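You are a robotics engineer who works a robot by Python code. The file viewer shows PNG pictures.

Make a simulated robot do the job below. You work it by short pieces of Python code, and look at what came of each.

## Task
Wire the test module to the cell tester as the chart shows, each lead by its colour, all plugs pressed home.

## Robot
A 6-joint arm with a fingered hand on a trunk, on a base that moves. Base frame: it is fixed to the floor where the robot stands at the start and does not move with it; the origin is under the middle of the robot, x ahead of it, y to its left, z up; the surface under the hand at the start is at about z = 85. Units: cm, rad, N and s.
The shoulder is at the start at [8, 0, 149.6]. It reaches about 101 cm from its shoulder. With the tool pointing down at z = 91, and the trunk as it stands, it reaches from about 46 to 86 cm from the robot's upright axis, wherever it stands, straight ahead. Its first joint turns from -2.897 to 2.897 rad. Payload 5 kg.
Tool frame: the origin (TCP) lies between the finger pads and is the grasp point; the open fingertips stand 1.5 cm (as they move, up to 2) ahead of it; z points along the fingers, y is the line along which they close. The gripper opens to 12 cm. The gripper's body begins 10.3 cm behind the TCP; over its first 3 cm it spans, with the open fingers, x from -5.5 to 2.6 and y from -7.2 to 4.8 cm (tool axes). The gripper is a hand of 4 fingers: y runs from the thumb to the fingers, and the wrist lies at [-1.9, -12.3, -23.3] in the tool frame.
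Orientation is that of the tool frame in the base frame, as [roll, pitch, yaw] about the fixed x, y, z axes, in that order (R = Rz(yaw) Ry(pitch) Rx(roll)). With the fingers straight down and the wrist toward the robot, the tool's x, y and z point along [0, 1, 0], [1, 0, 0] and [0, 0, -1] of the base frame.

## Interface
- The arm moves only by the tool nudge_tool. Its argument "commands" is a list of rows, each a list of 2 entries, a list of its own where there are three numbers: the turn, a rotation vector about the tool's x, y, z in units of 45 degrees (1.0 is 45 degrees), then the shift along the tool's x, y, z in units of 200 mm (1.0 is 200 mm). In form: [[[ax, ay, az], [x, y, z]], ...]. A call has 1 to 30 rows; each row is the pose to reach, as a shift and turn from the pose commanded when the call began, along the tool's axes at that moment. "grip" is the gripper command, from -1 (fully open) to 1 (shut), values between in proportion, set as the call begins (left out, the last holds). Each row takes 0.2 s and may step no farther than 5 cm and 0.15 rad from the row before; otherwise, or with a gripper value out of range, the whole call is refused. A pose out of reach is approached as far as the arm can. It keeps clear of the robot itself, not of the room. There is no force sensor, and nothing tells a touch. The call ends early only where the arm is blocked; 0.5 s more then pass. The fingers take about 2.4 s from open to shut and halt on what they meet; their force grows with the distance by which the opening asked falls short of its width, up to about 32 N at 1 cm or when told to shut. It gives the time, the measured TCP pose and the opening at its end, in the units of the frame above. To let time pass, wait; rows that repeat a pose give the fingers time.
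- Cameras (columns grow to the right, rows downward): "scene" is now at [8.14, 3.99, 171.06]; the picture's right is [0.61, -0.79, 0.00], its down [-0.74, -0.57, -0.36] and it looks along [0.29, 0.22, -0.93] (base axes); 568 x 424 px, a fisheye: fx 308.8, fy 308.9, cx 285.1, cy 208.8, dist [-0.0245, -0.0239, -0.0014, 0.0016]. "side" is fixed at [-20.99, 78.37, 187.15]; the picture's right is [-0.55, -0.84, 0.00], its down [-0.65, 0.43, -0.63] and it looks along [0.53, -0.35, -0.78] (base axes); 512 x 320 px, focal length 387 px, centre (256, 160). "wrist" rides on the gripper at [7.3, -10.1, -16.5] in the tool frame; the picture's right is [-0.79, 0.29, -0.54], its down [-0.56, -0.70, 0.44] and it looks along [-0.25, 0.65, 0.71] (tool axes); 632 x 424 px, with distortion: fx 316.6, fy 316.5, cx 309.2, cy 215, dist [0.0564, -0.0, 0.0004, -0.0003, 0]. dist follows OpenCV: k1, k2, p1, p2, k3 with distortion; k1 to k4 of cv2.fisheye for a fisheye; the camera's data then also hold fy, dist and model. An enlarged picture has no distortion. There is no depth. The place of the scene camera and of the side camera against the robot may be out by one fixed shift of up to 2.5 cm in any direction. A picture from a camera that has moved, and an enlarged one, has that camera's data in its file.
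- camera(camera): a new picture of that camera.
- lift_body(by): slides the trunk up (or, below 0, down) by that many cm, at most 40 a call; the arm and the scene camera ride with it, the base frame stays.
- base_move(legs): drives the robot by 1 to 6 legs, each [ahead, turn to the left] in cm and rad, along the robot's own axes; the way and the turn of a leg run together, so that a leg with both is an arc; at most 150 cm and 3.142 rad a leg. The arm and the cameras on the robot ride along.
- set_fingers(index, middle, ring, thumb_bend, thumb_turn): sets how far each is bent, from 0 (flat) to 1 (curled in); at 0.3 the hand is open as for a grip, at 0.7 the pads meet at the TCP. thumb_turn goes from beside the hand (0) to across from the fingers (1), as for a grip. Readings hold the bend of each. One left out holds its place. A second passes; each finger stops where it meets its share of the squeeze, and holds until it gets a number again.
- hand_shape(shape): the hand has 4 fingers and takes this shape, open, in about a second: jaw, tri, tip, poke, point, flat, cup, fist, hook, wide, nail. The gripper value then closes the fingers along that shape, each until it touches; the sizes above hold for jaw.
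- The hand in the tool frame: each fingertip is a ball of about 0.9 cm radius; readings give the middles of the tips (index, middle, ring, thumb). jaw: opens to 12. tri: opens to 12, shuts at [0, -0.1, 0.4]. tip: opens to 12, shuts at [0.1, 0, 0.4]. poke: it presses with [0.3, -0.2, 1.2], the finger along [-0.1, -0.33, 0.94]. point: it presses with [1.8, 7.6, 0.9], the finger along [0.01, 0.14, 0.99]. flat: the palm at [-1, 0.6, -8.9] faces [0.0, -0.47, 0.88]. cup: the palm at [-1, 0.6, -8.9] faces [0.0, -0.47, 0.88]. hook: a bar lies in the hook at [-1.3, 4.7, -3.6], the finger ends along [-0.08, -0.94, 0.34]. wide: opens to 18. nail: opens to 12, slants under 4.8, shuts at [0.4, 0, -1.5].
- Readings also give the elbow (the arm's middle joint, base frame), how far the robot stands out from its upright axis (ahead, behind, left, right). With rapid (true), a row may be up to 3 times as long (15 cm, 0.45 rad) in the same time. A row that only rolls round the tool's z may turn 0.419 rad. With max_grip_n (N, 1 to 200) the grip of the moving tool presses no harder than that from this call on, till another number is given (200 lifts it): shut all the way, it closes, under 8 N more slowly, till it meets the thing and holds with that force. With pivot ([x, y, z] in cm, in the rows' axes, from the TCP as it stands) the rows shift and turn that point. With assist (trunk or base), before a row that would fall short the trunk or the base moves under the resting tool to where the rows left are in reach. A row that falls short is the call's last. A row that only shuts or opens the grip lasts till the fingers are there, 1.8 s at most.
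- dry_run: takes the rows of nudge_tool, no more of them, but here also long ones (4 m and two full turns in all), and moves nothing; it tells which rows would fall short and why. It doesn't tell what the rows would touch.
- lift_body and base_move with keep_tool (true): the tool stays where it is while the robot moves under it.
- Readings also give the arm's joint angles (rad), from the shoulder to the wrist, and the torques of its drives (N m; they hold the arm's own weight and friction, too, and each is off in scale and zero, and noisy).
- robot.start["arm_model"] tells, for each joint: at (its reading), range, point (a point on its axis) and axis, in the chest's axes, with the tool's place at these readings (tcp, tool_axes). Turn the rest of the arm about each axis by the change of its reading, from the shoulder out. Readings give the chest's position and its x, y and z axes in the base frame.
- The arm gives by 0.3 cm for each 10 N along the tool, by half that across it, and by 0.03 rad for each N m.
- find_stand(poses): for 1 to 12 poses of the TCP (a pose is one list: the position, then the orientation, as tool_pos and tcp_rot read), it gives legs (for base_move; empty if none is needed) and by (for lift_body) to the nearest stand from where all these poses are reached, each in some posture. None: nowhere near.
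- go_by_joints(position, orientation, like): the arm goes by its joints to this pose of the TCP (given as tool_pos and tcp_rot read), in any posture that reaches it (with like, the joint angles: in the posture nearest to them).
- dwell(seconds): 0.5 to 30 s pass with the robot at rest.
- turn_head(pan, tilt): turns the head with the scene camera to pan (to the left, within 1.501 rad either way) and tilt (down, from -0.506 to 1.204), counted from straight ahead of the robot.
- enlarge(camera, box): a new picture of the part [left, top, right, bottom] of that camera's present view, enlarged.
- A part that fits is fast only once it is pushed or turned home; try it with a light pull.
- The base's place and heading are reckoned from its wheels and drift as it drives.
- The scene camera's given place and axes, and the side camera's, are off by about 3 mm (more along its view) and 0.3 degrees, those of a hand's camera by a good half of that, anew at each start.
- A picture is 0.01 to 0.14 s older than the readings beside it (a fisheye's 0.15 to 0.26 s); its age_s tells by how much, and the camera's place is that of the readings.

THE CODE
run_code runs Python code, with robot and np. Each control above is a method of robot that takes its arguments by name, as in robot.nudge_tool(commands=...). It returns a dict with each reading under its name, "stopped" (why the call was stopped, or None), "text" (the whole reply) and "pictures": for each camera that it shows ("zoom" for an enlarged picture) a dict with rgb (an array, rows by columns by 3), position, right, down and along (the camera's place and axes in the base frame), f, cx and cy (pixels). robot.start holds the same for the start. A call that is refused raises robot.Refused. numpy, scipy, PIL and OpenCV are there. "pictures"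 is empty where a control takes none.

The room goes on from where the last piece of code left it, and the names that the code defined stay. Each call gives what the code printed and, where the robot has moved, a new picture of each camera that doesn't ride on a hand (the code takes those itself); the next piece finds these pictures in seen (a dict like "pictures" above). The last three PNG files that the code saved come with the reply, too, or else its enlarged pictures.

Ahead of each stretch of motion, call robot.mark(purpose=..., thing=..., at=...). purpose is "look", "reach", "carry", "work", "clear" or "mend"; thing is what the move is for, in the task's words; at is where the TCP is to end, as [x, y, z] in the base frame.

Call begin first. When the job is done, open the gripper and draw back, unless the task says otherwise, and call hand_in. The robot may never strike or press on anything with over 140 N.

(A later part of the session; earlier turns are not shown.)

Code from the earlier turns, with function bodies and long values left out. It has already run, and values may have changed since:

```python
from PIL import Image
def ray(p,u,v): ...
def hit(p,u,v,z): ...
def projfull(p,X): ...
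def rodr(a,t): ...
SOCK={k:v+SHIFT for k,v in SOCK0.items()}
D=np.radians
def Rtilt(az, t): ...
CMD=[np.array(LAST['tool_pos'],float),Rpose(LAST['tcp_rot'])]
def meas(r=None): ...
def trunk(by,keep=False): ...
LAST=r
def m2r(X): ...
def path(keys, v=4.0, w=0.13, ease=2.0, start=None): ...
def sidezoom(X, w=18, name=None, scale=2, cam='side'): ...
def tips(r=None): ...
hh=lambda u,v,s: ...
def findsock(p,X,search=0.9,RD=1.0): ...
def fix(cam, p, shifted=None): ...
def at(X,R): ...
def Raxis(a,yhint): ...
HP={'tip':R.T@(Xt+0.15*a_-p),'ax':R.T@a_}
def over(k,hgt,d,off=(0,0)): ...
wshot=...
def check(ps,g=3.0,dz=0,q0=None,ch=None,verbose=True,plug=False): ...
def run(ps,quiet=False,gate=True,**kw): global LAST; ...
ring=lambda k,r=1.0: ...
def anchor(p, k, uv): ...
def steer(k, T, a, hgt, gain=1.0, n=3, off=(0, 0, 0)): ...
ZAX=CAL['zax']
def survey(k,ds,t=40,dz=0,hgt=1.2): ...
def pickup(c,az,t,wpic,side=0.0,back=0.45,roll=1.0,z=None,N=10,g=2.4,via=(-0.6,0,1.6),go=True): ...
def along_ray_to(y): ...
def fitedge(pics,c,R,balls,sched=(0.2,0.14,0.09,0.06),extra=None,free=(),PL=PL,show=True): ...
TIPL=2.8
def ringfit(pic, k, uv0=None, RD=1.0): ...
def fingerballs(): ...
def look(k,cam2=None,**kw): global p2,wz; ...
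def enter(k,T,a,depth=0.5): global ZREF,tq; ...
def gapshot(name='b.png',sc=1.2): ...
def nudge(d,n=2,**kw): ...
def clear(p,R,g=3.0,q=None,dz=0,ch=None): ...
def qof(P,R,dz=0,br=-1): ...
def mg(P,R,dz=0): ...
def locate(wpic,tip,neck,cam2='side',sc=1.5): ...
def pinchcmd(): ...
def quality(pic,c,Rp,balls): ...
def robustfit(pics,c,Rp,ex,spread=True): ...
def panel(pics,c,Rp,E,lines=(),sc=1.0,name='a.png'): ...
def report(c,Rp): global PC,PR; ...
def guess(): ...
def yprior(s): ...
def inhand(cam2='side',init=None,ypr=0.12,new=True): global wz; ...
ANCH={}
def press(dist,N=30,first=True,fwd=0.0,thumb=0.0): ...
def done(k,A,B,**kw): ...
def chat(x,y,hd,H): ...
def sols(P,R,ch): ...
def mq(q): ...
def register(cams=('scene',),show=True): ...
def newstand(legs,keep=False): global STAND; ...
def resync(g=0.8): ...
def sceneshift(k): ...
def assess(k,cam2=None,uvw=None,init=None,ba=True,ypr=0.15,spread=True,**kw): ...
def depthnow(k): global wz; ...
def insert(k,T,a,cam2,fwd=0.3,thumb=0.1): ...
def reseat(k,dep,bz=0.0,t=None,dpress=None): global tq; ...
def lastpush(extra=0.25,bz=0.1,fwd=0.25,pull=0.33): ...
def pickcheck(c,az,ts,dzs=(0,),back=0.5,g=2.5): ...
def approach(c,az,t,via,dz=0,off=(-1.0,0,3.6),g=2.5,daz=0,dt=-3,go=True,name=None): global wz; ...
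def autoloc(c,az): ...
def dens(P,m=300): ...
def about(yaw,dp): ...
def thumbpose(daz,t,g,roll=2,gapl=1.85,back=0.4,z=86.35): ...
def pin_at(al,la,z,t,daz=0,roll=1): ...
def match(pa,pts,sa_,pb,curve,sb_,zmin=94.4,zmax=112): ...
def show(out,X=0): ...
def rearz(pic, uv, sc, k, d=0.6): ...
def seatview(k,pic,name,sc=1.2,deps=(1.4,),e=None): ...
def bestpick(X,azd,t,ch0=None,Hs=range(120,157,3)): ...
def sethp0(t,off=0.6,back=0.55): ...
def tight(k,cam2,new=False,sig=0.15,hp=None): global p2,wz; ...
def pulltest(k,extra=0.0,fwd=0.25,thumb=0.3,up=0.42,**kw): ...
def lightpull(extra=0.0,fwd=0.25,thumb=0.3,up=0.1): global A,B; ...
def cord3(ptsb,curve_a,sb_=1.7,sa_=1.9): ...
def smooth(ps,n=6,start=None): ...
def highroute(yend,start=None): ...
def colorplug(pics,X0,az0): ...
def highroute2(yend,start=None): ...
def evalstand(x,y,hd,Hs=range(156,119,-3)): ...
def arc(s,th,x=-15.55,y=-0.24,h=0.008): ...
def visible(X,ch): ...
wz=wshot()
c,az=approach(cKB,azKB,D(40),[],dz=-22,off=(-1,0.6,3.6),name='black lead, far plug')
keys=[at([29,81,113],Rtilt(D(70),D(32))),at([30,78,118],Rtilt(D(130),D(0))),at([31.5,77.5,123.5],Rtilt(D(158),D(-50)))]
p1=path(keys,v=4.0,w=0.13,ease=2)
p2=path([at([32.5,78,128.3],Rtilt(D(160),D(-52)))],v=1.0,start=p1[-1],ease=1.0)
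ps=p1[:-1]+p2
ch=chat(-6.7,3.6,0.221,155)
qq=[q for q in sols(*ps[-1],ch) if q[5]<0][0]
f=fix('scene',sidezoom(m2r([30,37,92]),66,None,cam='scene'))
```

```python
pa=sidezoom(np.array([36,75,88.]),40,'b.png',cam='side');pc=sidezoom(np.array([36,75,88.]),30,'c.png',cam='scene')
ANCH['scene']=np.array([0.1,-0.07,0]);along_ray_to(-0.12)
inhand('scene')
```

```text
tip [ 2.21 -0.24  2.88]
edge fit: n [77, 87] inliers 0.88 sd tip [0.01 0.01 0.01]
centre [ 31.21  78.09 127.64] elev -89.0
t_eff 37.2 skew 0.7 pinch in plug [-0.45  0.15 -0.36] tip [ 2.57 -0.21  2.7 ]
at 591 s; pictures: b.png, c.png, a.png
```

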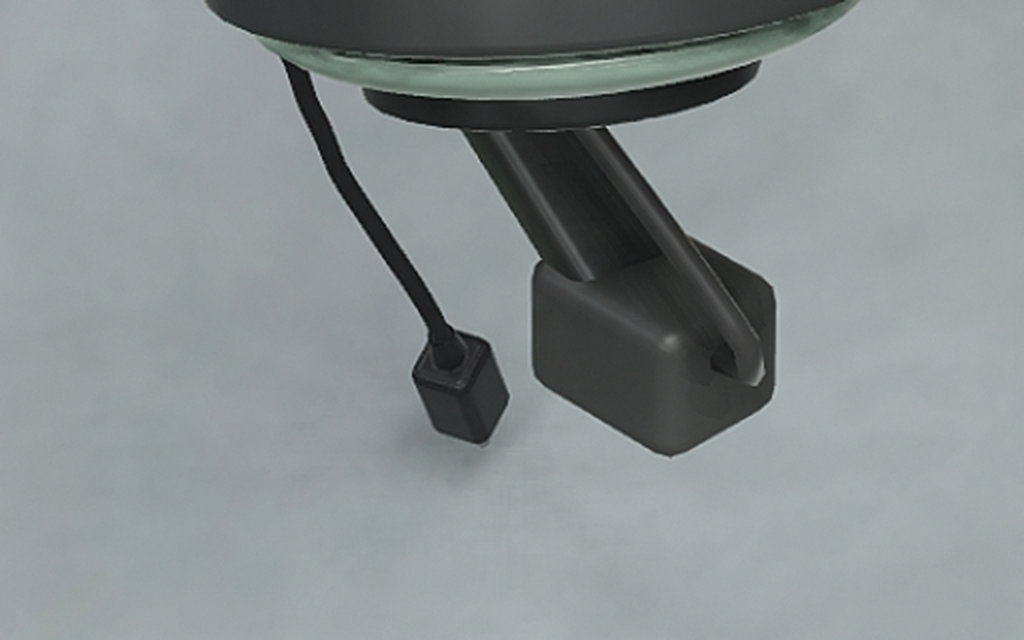

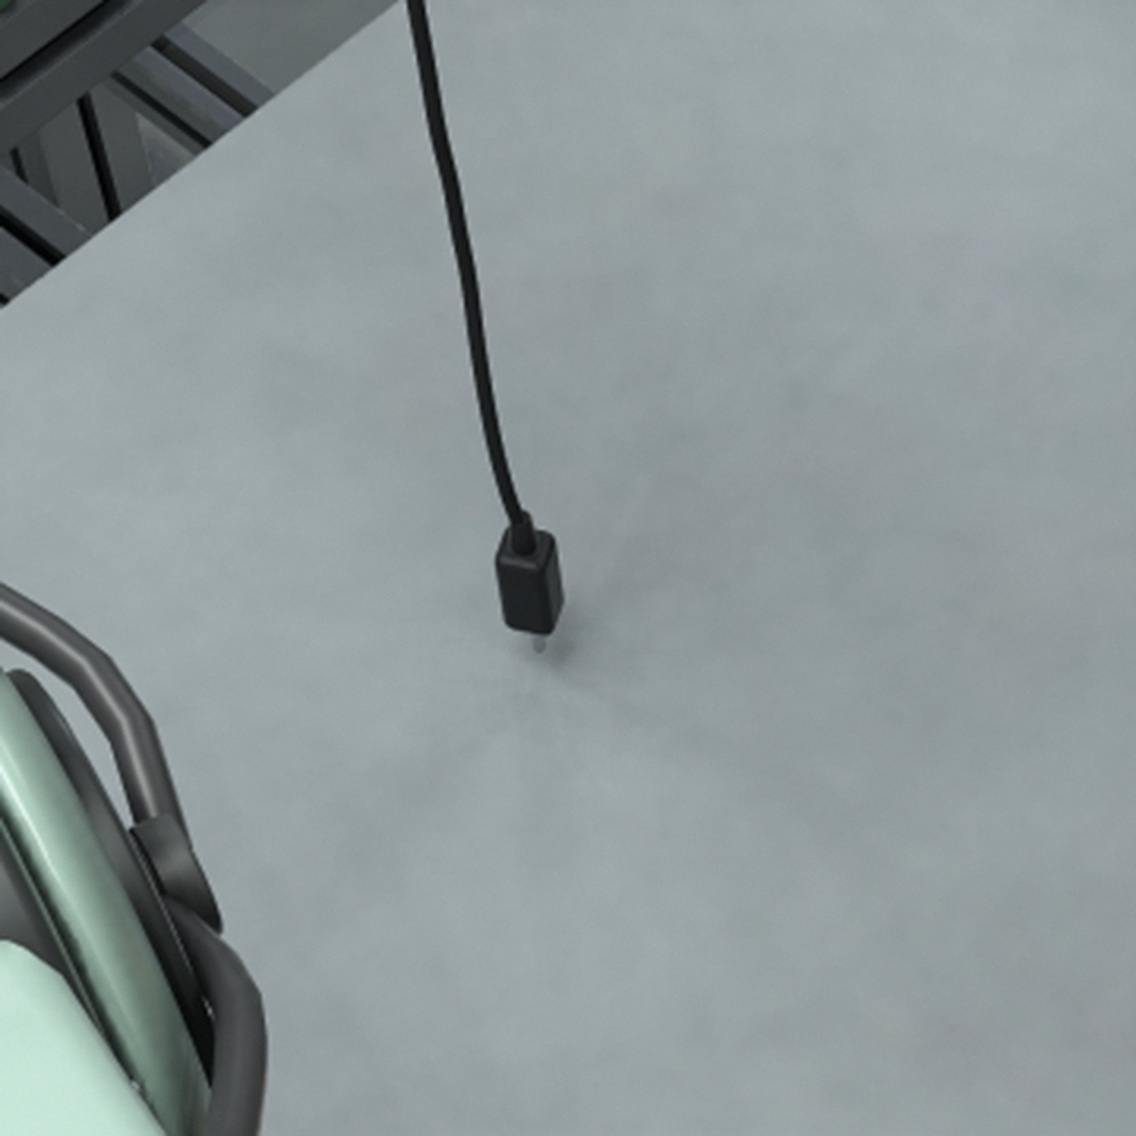

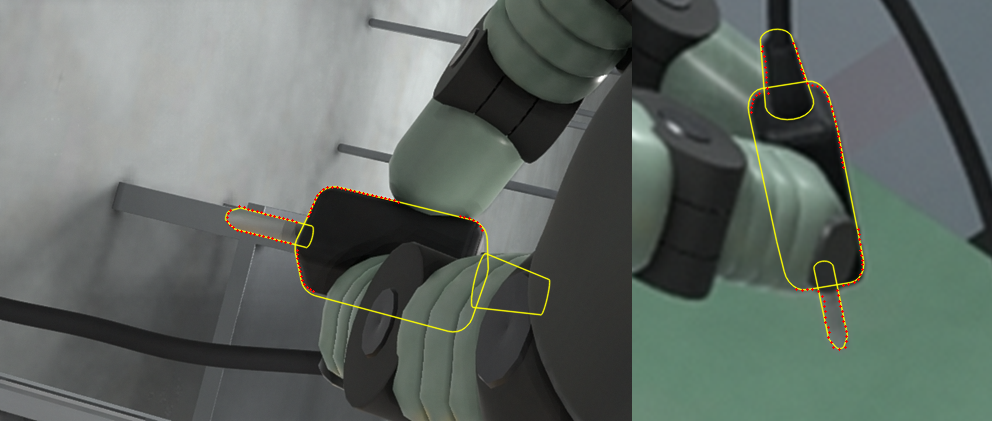

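```python
fa=fix('side',pa);fb=fix('scene',pc)
def tri2(fa,ua,fb,ub):
    ra=ray(fa,*hh(*ua,2));rb=ray(fb,*hh(*ub,2));M=[np.eye(3)-np.outer(v,v) for v in(ra,rb)];return np.linalg.solve(M[0]+M[1],M[0]@fa['position']+M[1]@fb['position'])
tipA=tri2(fa,(485,446),fb,(540,652));print(tipA,tri2(fa,(442,333),fb,(520,516)))
survey('1',(-40,-46,-52),t=37)
dd=D(-49);p0=CMD[0].copy()
keys=[(p0+[-0.4,-0.8,-1.6],Rtilt(D(160),D(-52))),(np.array([27.5,70.5,123.]),Rtilt(D(152),D(-52))),(np.array([24.5,60,115.]),Rtilt(D(140),D(-52))),over('1',9,D(-45),off=(0.3,3.5)),over('1',1.6,dd)]
p1=path(keys[:1],v=0.9,ease=0.01);ps=p1+path(keys[1:],v=3.2,start=p1[-1],ease=2)
m,q=check(ps,1.0,plug=True)
print([(p.round(0).tolist(),round(float(np.linalg.norm(p-[*tipA[:2],85.6])),1)) for p,R in ps])
for aa in (50,60,70): pickcheck(np.r_[tipA[:2]-2.8*np.array([np.cos(D(aa)),np.sin(D(aa))]),ZAX],D(aa),(40,),dzs=(0,-6,-12,-18,-22))
```

```text
[34.99 75.95 85.69] [34.94 75.73 91.04]
-40 q [-1.41  0.01  0.    1.6  -1.07 -1.6   0.4 ] m 0.41 elbow 8.7 side tip/neck -2.2 -0.6 scene -0.2 1.0 {'plugs': (1.5, 'thumb0/2')}
-46 q [-1.4   0.07  0.    1.53 -1.07 -1.67  0.45] m 0.33 elbow 9.1 side tip/neck -1.8 -0.6 scene -0.0 1.0 {'plugs': (1.6, 'thumb0/2')}
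-52 q [-1.38  0.12  0.    1.46 -1.06 -1.74  0.51] m 0.26 elbow 9.6 side tip/neck -1.6 -0.3 scene 0.1 1.0 {'plugs': (1.8, 'thumb0/2')}
21 rows; margin (0.25, 5.0, 16.0) elbow x 9.4 max dq 0.08 q end [-1.39  0.09  0.    1.52 -1.06 -1.71  0.46] {'tester': (4.1, 'index0', 20), 'plugs': (1.9, 'thumb0/2', 20), 'pin': (1.6, 'tester', 20)}
[([31.0, 78.0, 128.0], 42.7), ([31.0, 78.0, 127.0], 42.1), ([30.0, 78.0, 127.0], 41.6), ([30.0, 77.0, 127.0], 41.3), ([29.0, 75.0, 126.0], 40.5), ([28.0, 73.0, 124.0], 39.4), ([27.0, 70.0, 123.0], 38.3), ([27.0, 67.0, 121.0], 37.3), ([26.0, 65.0, 119.0], 36.3), ([25.0, 63.0, 117.0], 35.6), ([25.0, 60.0, 115.0], 35.1), ([24.0, 58.0, 113.0], 35.0), ([23.0, 55.0, 112.0], 35.4), ([22.0, 53.0, 110.0], 36.1), ([21.0, 50.0, 108.0], 36.9), ([21.0, 48.0, 107.0], 37.7), ([20.0, 46.0, 104.0], 38.4), ([20.0, 44.0, 102.0], 38.7), ([20.0, 43.0, 99.0], 38.8), ([20.0, 42.0, 97.0], 38.9), ([20.0, 42.0, 96.0], 38.9)]
t 40 [(0, -9.0), (-6, -9.0), (-12, -9.0), (-18, 0.43), (-22, 0.55)] {}
t 40 [(0, -9.0), (-6, -9.0), (-12, 0.43), (-18, 0.62), (-22, 0.61)] {}
t 40 [(0, -9.0), (-6, 0.27), (-12, 0.62), (-18, 0.61), (-22, 0.61)] {}
at 591 s; pictures: none, as the robot has not moved
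```

```python
p0=CMD[0].copy()
pA=path([(p0+[-15.5,-1.2,0.4],Rtilt(D(163),D(-52)))],v=2.3,ease=0.01)
pB_=path([(p0+[-15.8,-2.0,-2.0],Rtilt(D(163),D(-52)))],v=1.2,start=pA[-1],ease=0.01)
keys=[(np.array([14,69.5,122.]),Rtilt(D(155),D(-52))),(np.array([14.8,58,114.]),Rtilt(D(143),D(-52))),over('1',9,D(-44),off=(-1.5,3.5)),over('1',1.6,dd)]
ps=smooth(pA+[pA[-1]]+pB_,n=6);ps=ps[:-2]+path(keys,v=3.3,start=ps[-3],ease=2)
m,q=check(ps,1.0,plug=True)
if m>0.1:
    run(ps,grip=1,max_grip_n=18);resync()
    _=sidezoom(np.array([19,62,88.]),100,'b.png',cam='side')
    T,a=look('1','scene')
```

```text
31 rows; margin (0.2, 5.0, 23.0) elbow x 9.3 max dq 0.08 q end [-1.39  0.09  0.    1.52 -1.06 -1.71  0.46] {'tester': (4.1, 'index0', 30), 'plugs': (1.9, 'thumb0/2', 30), 'pin': (1.6, 'tester', 30)}
t 598.6 pos [19.63, 41.64, 96.24] err [-0.22 -0.01  0.25] rot err [0.001, -0.0, 0.003] gap 0.88 tips [0.19, 1.3, 0.53] [0.21, -1.47, 0.38]
anchor wrist [0.04 0.04 0.05] score 30 | scene [ 0.12 -0.1   0.  ] from 1 rings
edge fit: n [76, 49] inliers 0.97 sd tip [0.02 0.01 0.01]
t_eff 35.3 skew -1.0 pinch in plug [-0.61 -0.1  -0.7 ] tip [ 2.57 -0.07  3.  ]
tip - socket [ 0.04 -0.1   1.66] tilt deg [-2.6  0.4]
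at 599 s; pictures: scene, side, b.png, a.png
```

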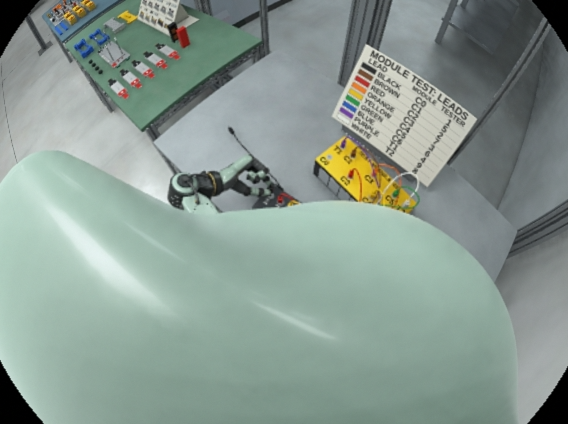

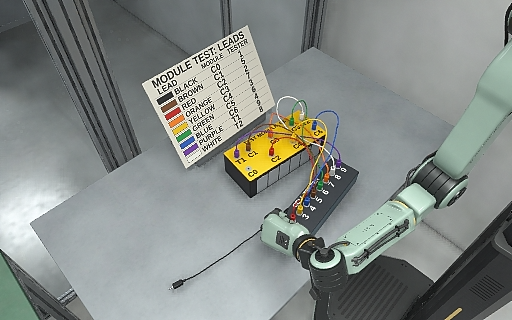

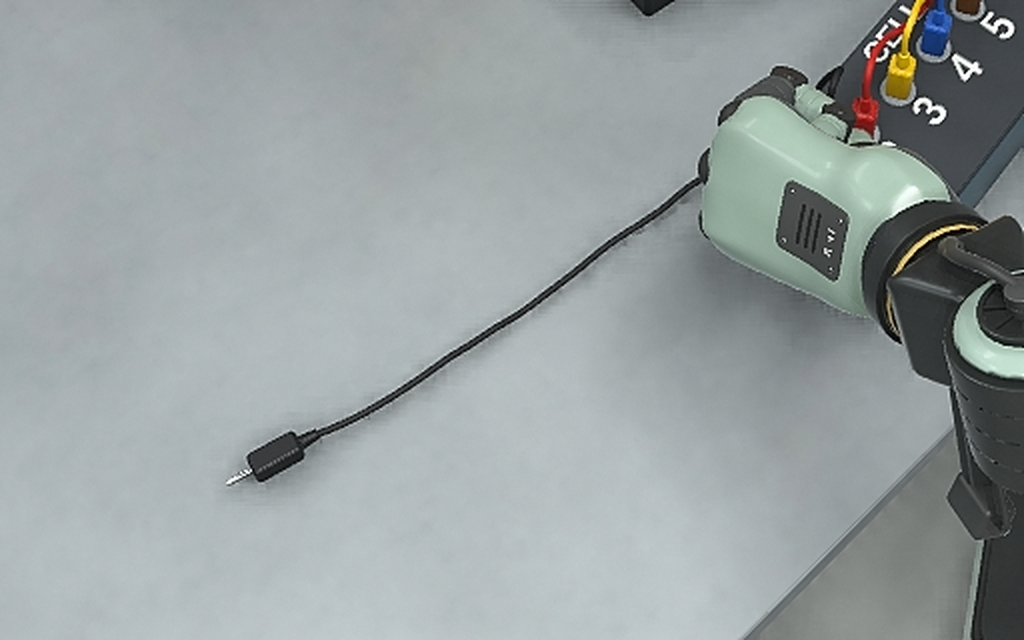

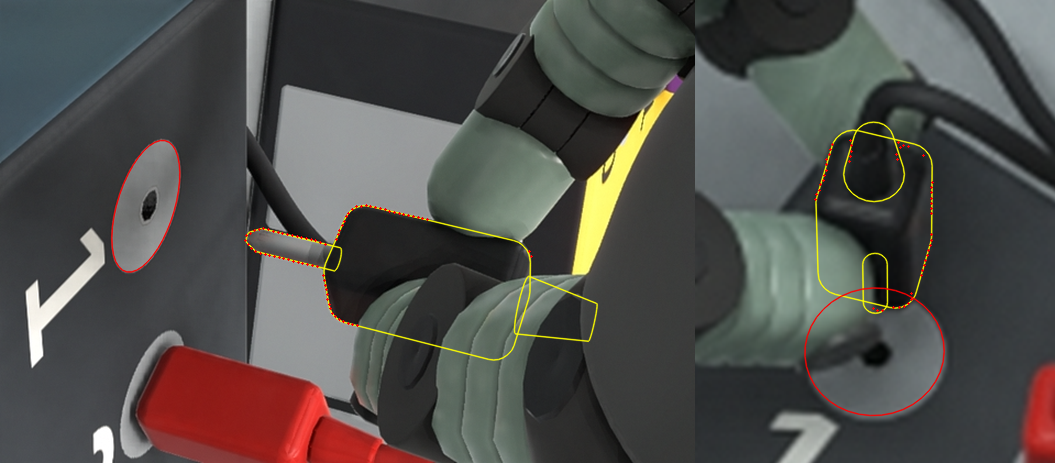

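```python
run(steer('1',T,a,0.33,gain=0.8,n=3));T,a=tight('1','scene',new=True)
```

```text
t 599.5 pos [19.39, 41.71, 94.78] err [-0.11 -0.05 -0.05] rot err [0.001, 0.001, 0.0] gap 0.88 tips [0.19, 1.3, 0.53] [0.21, -1.47, 0.38]
ring 29 anchor [0.1  0.14 0.13] propagated [-0.07 -0.04  0.22]
edge fit: n [70, 54] inliers 0.95 sd tip [0.03 0.01 0.01]
t_eff 33.1 skew -2.2 pinch in plug [-0.47 -0.06 -0.75] tip [ 2.54 -0.1   2.86]
tip - socket [-0.15  0.01  0.33] tilt deg [-3.  1.]
at 600 s; pictures: scene, side, a.png
```

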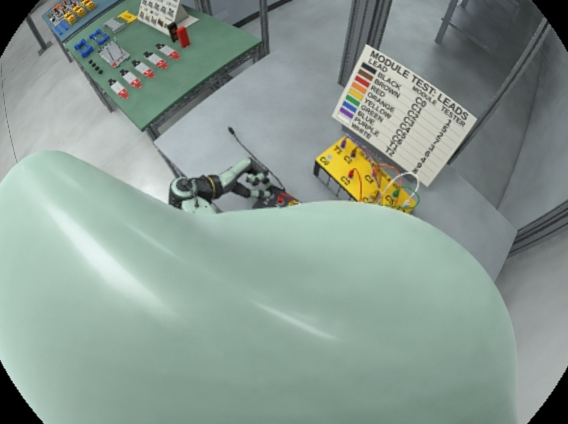

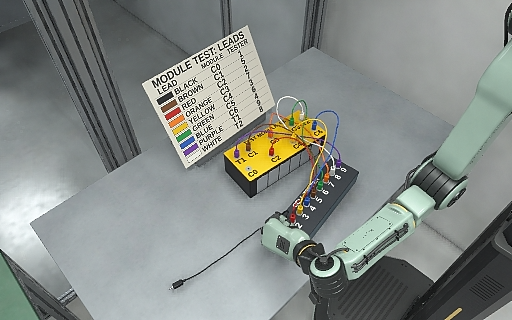

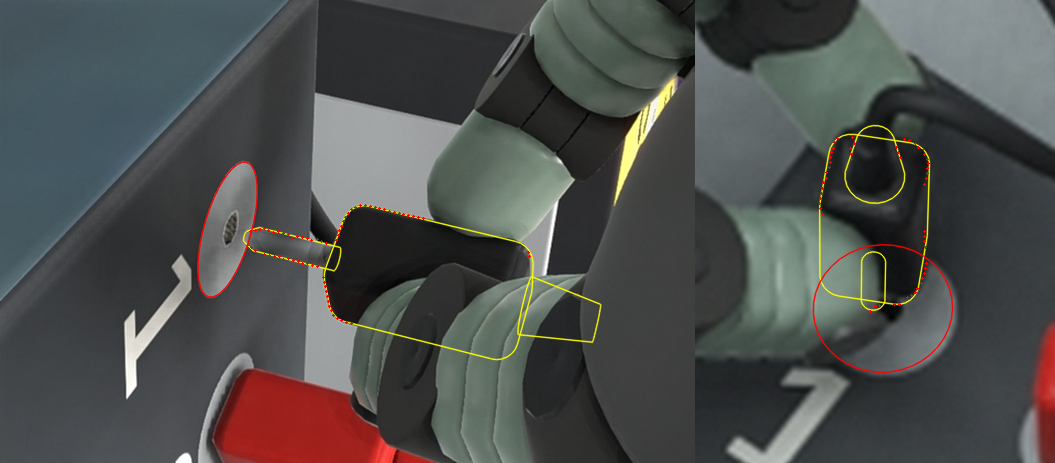

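```python
T=m2r(SOCK['1'])+[-0.12,0.01,0.3];a=np.array([D(-1.7),D(0.6),-1]);a/=np.linalg.norm(a)
enter('1',T,a,0.56);gapshot('b.png',1.0);depthnow('1')
```

```text
t 601.2 pos [19.51, 41.84, 93.99] err [-0.03  0.06  0.03] rot err [0.001, 0.0, 0.001] gap 0.81 tips [0.29, 0.89, 0.42] [0.17, -1.22, 0.32]
force [-0.91  1.37  2.64]
depth 0.31 tilt [-2.5 -3.6] q 33 ring 28
at 601 s; pictures: scene, side, b.png
```

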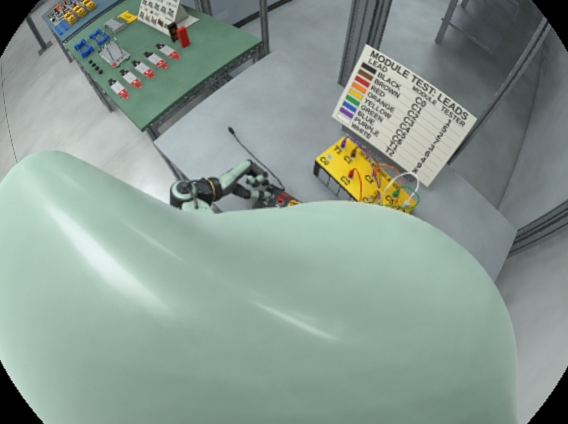

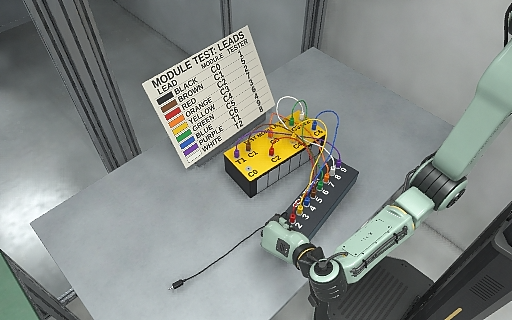

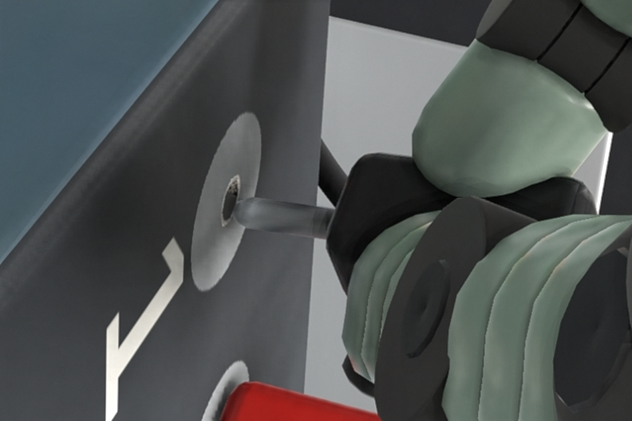

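```python
wz=wshot();w=fix('wrist',wz)
def gam(p,name,g=0.55,sc=2):
    im=np.asarray(p['rgb']).astype(np.float32)/255;im=(im**g*255).astype(np.uint8);Image.fromarray(im).resize((im.shape[1]*sc,im.shape[0]*sc),Image.LANCZOS).save(name)
gam(wz,'b.png');p2=sidezoom(m2r(SOCK['1']+[0,0,2.0]),46,cam='scene');gam(p2,'c.png')
print(LAST['fingertips'],LAST['bend'])
p3=sidezoom(SOCK['1']+[0,0,2.0],42,cam='side');gam(p3,'a.png')
```

```text
[[0.29, 0.89, 0.42], [-1.1, -0.27, -6.92], [-3.3, -0.46, -7.78], [0.17, -1.22, 0.32]] [0.7, 1.0, 1.0, 0.67, 1.0]
at 601 s; pictures: b.png, c.png, a.png
```

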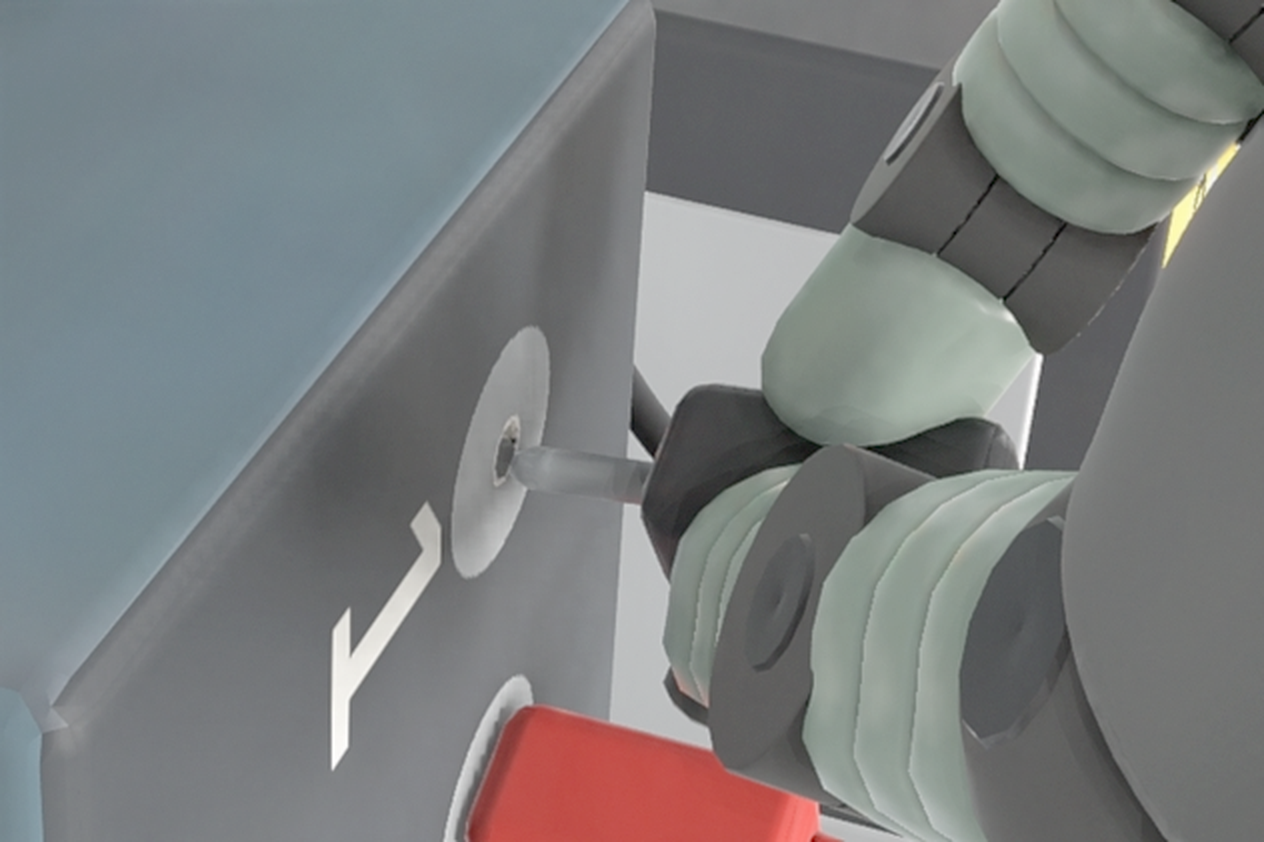

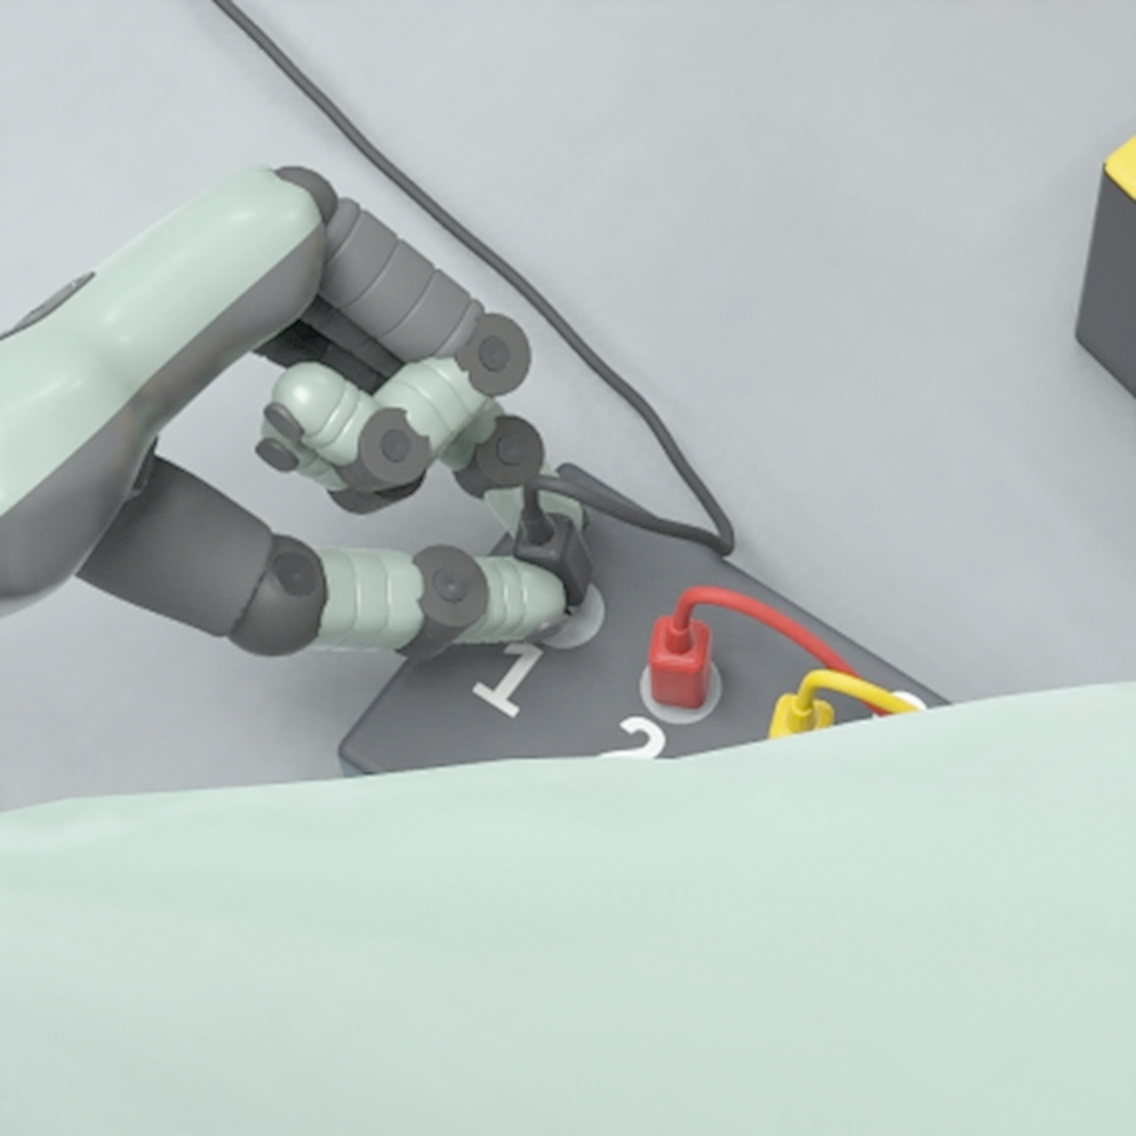

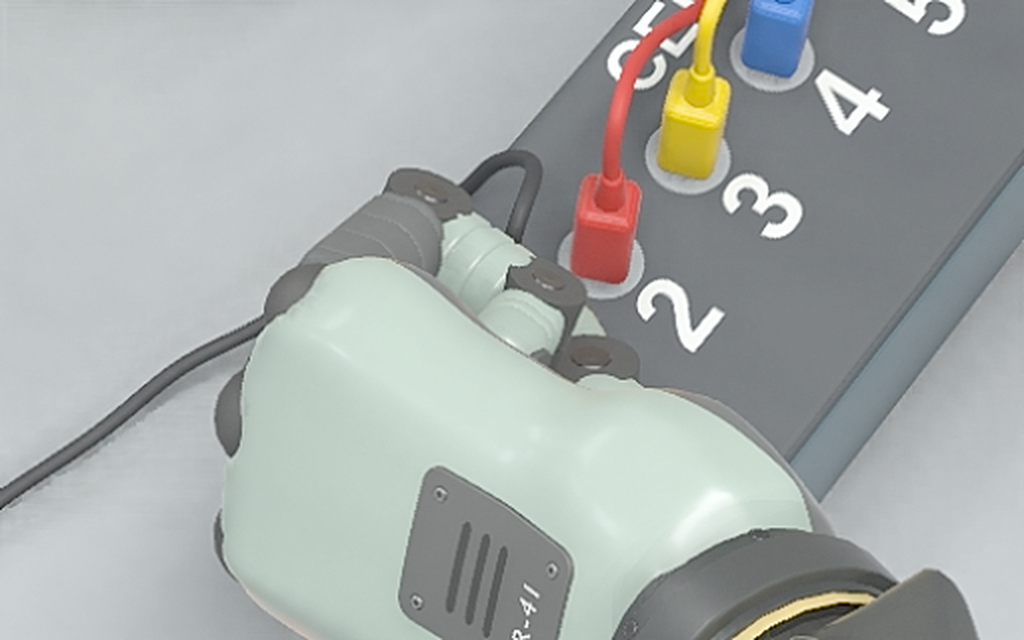

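```python
def boost(p,g=0.55):
    p=dict(p);p['rgb']=((np.asarray(p['rgb']).astype(np.float32)/255)**g*255).astype(np.uint8);return p
w=fix('wrist',wz);uv,s=ringfit(w,'1');w,e=anchor(w,'1',uv);print(e,s)
p2=sidezoom(m2r(SOCK['1']+[0,0,2.0]),30,cam='scene');f=fix('scene',p2);f['position']=f['position']+np.array([0.09,-0.07,0])
X=m2r(SOCK['1']);ctr=projfull(f,X+[0,0,2]);im=boost(f)['rgb'];u,v=ctr.astype(int)
Image.fromarray(im[v-90:v+90,u-90:u+90]).resize((1080,1080),Image.BICUBIC).save('c.png');print(u-90,v-90,(projfull(f,X)-[u-90,v-90])*6)
print('pin on top',hit(w,*hh(513,466,2),SOCK['1'][2])-X)
```

```text
[ 0.04  0.13 -0.04] 28.189724
187 196 [553.78 652.58]
pin on top [ 0.36 -0.23  0.  ]
at 601 s; pictures: c.png
```

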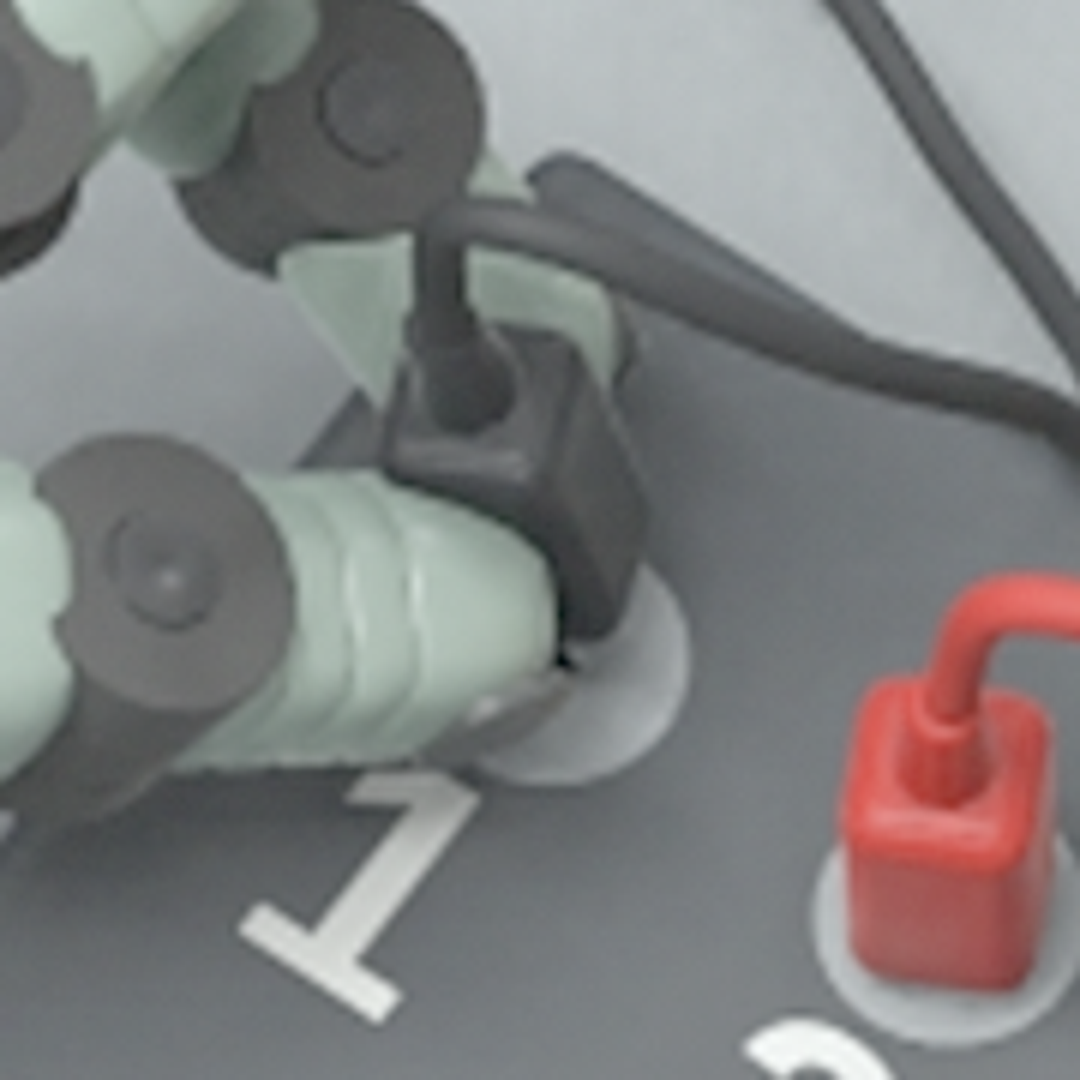

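```python
Tp=X+[0.36,-0.23,0.0]
# neck end from the scene view, 5.3 cm from the tip
d=ray(f,187+440/6,196+335/6);o=f['position']-Tp;b=o@d;tt=-b-np.sqrt(b*b-(o@o-5.3**2));N=f['position']+tt*d
a0=(Tp-N)/5.3;print('axis',a0,np.degrees(a0[:2]))
wb,fb_=boost(w),boost(f);balls=fingerballs();p,R=meas();best=None
for sp in (-15,0,15):
    R0=rodr(a0,D(sp))@Raxis(a0,R[:,1]);c1,R1,_,E=fitedge([wb,fb_],Tp-TIPL*a0,R0,balls,(0.16,0.11,0.08,0.06),extra=lambda c,R:[(c+TIPL*R[:,0]-X)[2]/0.03],show=False)
    q=quality(wb,c1,R1,balls)+quality(fb_,c1,R1,balls);print(sp,q,c1+TIPL*R1[:,0]-X,np.degrees(R1[:2,0]))
    if best is None or q>best[0]: best=(q,c1,R1,E)
q,c1,R1,E=best;HPprev=dict(HP);report(c1,R1);panel([wb,fb_],c1,R1,E,[ring('1')],1.3);print('plug y in tool',R.T@R1[:,1])
```

```text
axis [ 0.14 -0.13 -0.98] [ 7.88 -7.22]
-15 66 [0.39 0.07 0.02] [ 8.7  -1.49]
0 106 [ 0.19 -0.15  0.03] [ 5.7  -7.09]
15 105 [ 0.19 -0.15  0.02] [ 5.65 -7.08]
t_eff 43.8 skew -1.7 pinch in plug [-0.17 -0.08 -0.56] tip [ 1.99 -0.16  2.83]
plug y in tool [0.04 1.   0.  ]
at 601 s; pictures: a.png
```

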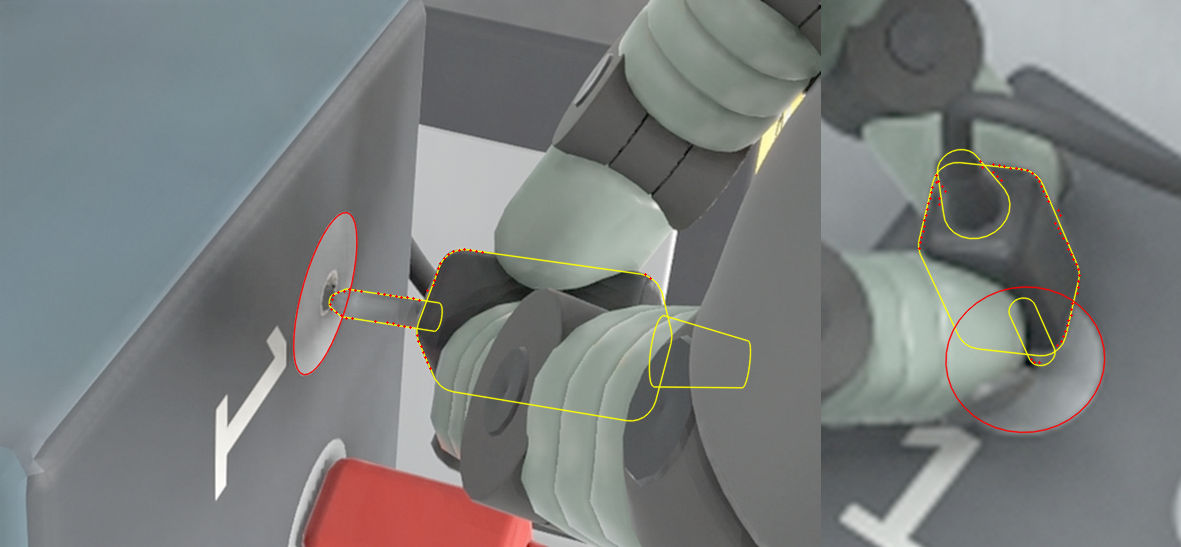

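```python
a=R1[:,0];T=c1+TIPL*a
robot.mark(purpose='mend',thing='black plug into tester socket 1',at=(meas()[0]+[0,0,0.3]).tolist())
p0,R0=CMD[0].copy(),CMD[1].copy()
ps=[(p0+[0,0,0.25],R0)];CM=(CMD[0].copy(),CMD[1].copy())
rows=steer('1',T,a,0.35,gain=0.85,n=4);rows=[(p+[0,0,0.3*(1-(i+1)/4)],R) for i,(p,R) in enumerate(rows)]
m,q=check(ps+rows,1.0,plug=True)
run(ps+rows)
def tightb(k,sig=0.25,spins=(0,)):
    global wz,p2
    wz=wshot();p2=sidezoom(m2r(SOCK[k]+[0,0,2.0]),30,cam='scene')
    w=fix('wrist',wz);uv,s=ringfit(w,k);w,e=anchor(w,k,uv);ANCH['wrist']=e
    f=fix('scene',p2);f['position']=f['position']+ANCH['scene'];wb,fb_=boost(w),boost(f);balls=fingerballs();c0,R0=guess();v=c0-w['position'];v/=np.linalg.norm(v);u=np.cross(R0[:,0],v);u/=np.linalg.norm(u);res=[]
    c1,R1,_,E=fitedge([wb],c0,R0,balls,(0.25,0.15,0.08),extra=lambda c,R:[(c-c0)@v/0.02,(R[:,0]-R0[:,0])@v/0.01,R[:,2]@R0[:,1]/0.05],show=False)
    for s_,r_ in [(0,0),(.2,0),(-.2,0),(0,.08),(0,-.08)]:
        c2,R2,_,E=fitedge([wb,fb_],c1+s_*v,rodr(u,r_)@R1,balls,(0.16,0.11,0.08,0.06),extra=lambda c,R:[R[:,2]@R0[:,1]/0.1],show=False)
        q=quality(wb,c2,R2,balls)+quality(fb_,c2,R2,balls);res.append((q,c2,R2,E));print(q,c2+TIPL*R2[:,0]-m2r(SOCK[k]),np.degrees(R2[:2,0]).round(1))
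    q,c2,R2,E=max(res,key=lambda x:x[0]);report(c2,R2);panel([wb,fb_],c2,R2,E,[ring(k)],1.3);a=R2[:,0];T=c2+TIPL*a;print('tip - socket',T-m2r(SOCK[k]),np.degrees(a[:2]).round(1));return T,a
ANCH['scene']=np.array([0.09,-0.07,0])
T,a=tightb('1')
```

```text
5 rows; margin (0.31, 5.0, 0.0) elbow x 9.1 max dq 0.06 q end [-1.38  0.05  0.    1.54 -1.02 -1.66  0.55] {'tester': (2.3, 'index0', 0), 'plugs': (1.7, 'thumb0/2', 3), 'pin': (0.3, 'tester', 0)}
t 602.4 pos [19.64, 41.58, 94.37] err [ 0.01  0.   -0.04] rot err [-0.001, 0.0, 0.002] gap 0.78 tips [0.29, 0.89, 0.42] [0.32, -1.24, 0.28]
85 [0.1  0.   0.24] [1.4 1.4]
87 [0.09 0.   0.24] [1.3 1.5]
57 [-0.33  0.13  0.37] [-1.8  1.6]
83 [ 0.12 -0.01  0.23] [1.9 1.1]
87 [0.1  0.   0.23] [1.4 1.4]
t_eff 42.0 skew 0.4 pinch in plug [-0.16 -0.1  -0.69] tip [ 2.04 -0.07  2.84]
tip - socket [0.09 0.   0.24] [1.3 1.5]
at 603 s; pictures: scene, side, a.png
```

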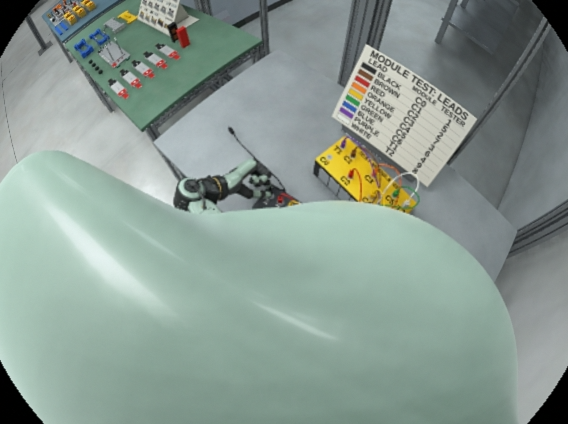

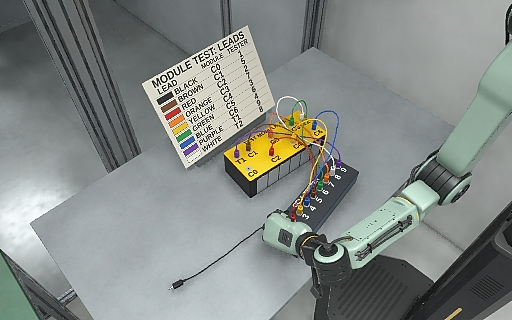

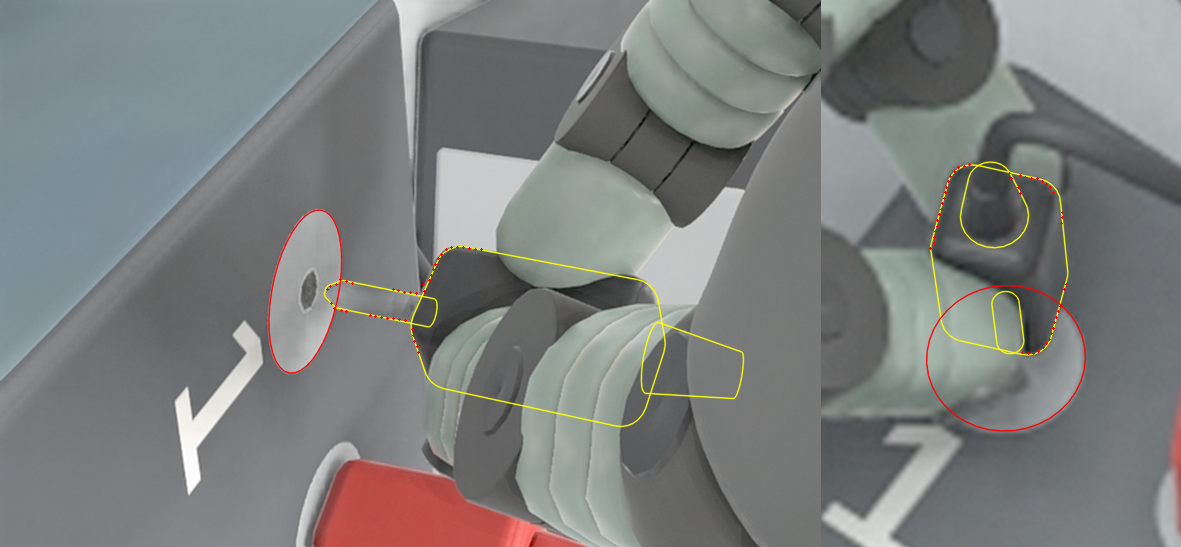

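```python
enter('1',T,a,0.4);gam(gapshot(None),'b.png');depthnow('1')
```

```text
t 604.0 pos [19.62, 41.58, 93.83] err [ 0.03 -0.05  0.06] rot err [0.002, -0.0, 0.002] gap 0.74 tips [0.29, 0.89, 0.42] [0.2, -1.21, 0.25]
force [ 0.73 -0.13  1.18]
depth 0.33 tilt [-0.6 -0.3] q 39 ring 29
at 604 s; pictures: scene, side, b.png
```

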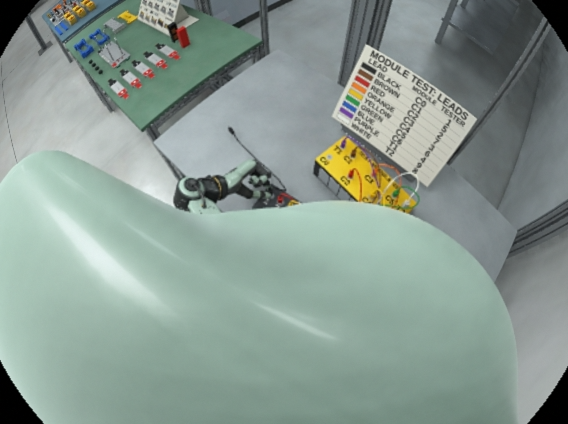

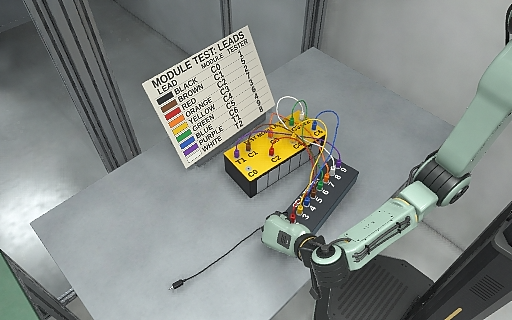

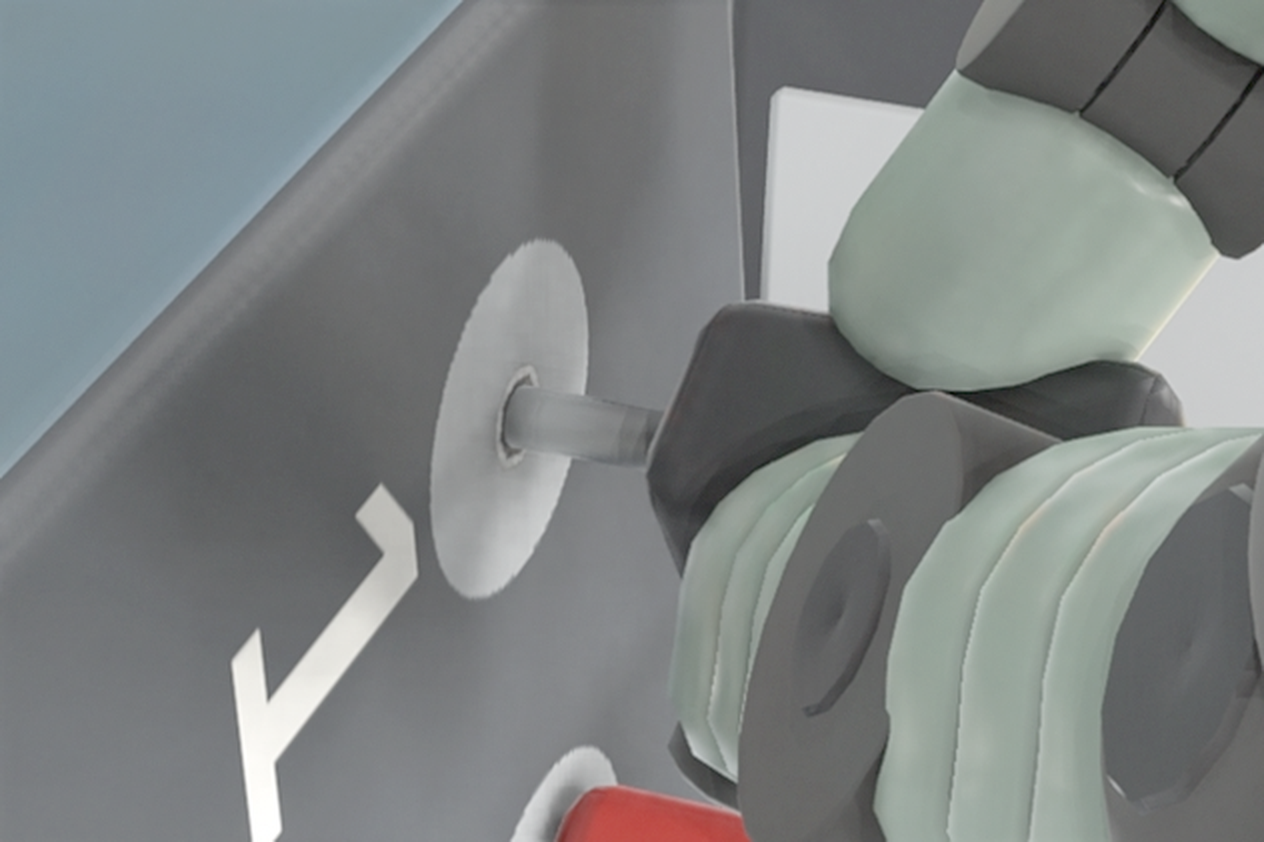

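```python
press(2.15,fwd=0.25,thumb=0.4);gam(gapshot(None),'b.png');depthnow('1');print(tips()[[0,3]]-m2r(SOCK['1']))
```

```text
t 606.0 pos [19.27, 41.54, 92.36] err [-0.19  0.36  0.74] rot err [0.011, -0.011, -0.001] gap 0.54 tips [0.28, 0.92, 0.45] [-0.19, -0.86, 0.14]
force [ 3.79  3.01 20.  ]
depth 1.38 tilt [-0.9 -0.8] q 20 ring 11
[[ 0.02  1.    1.15]
 [-1.28 -0.24  1.68]]
at 606 s; pictures: scene, side, b.png
```

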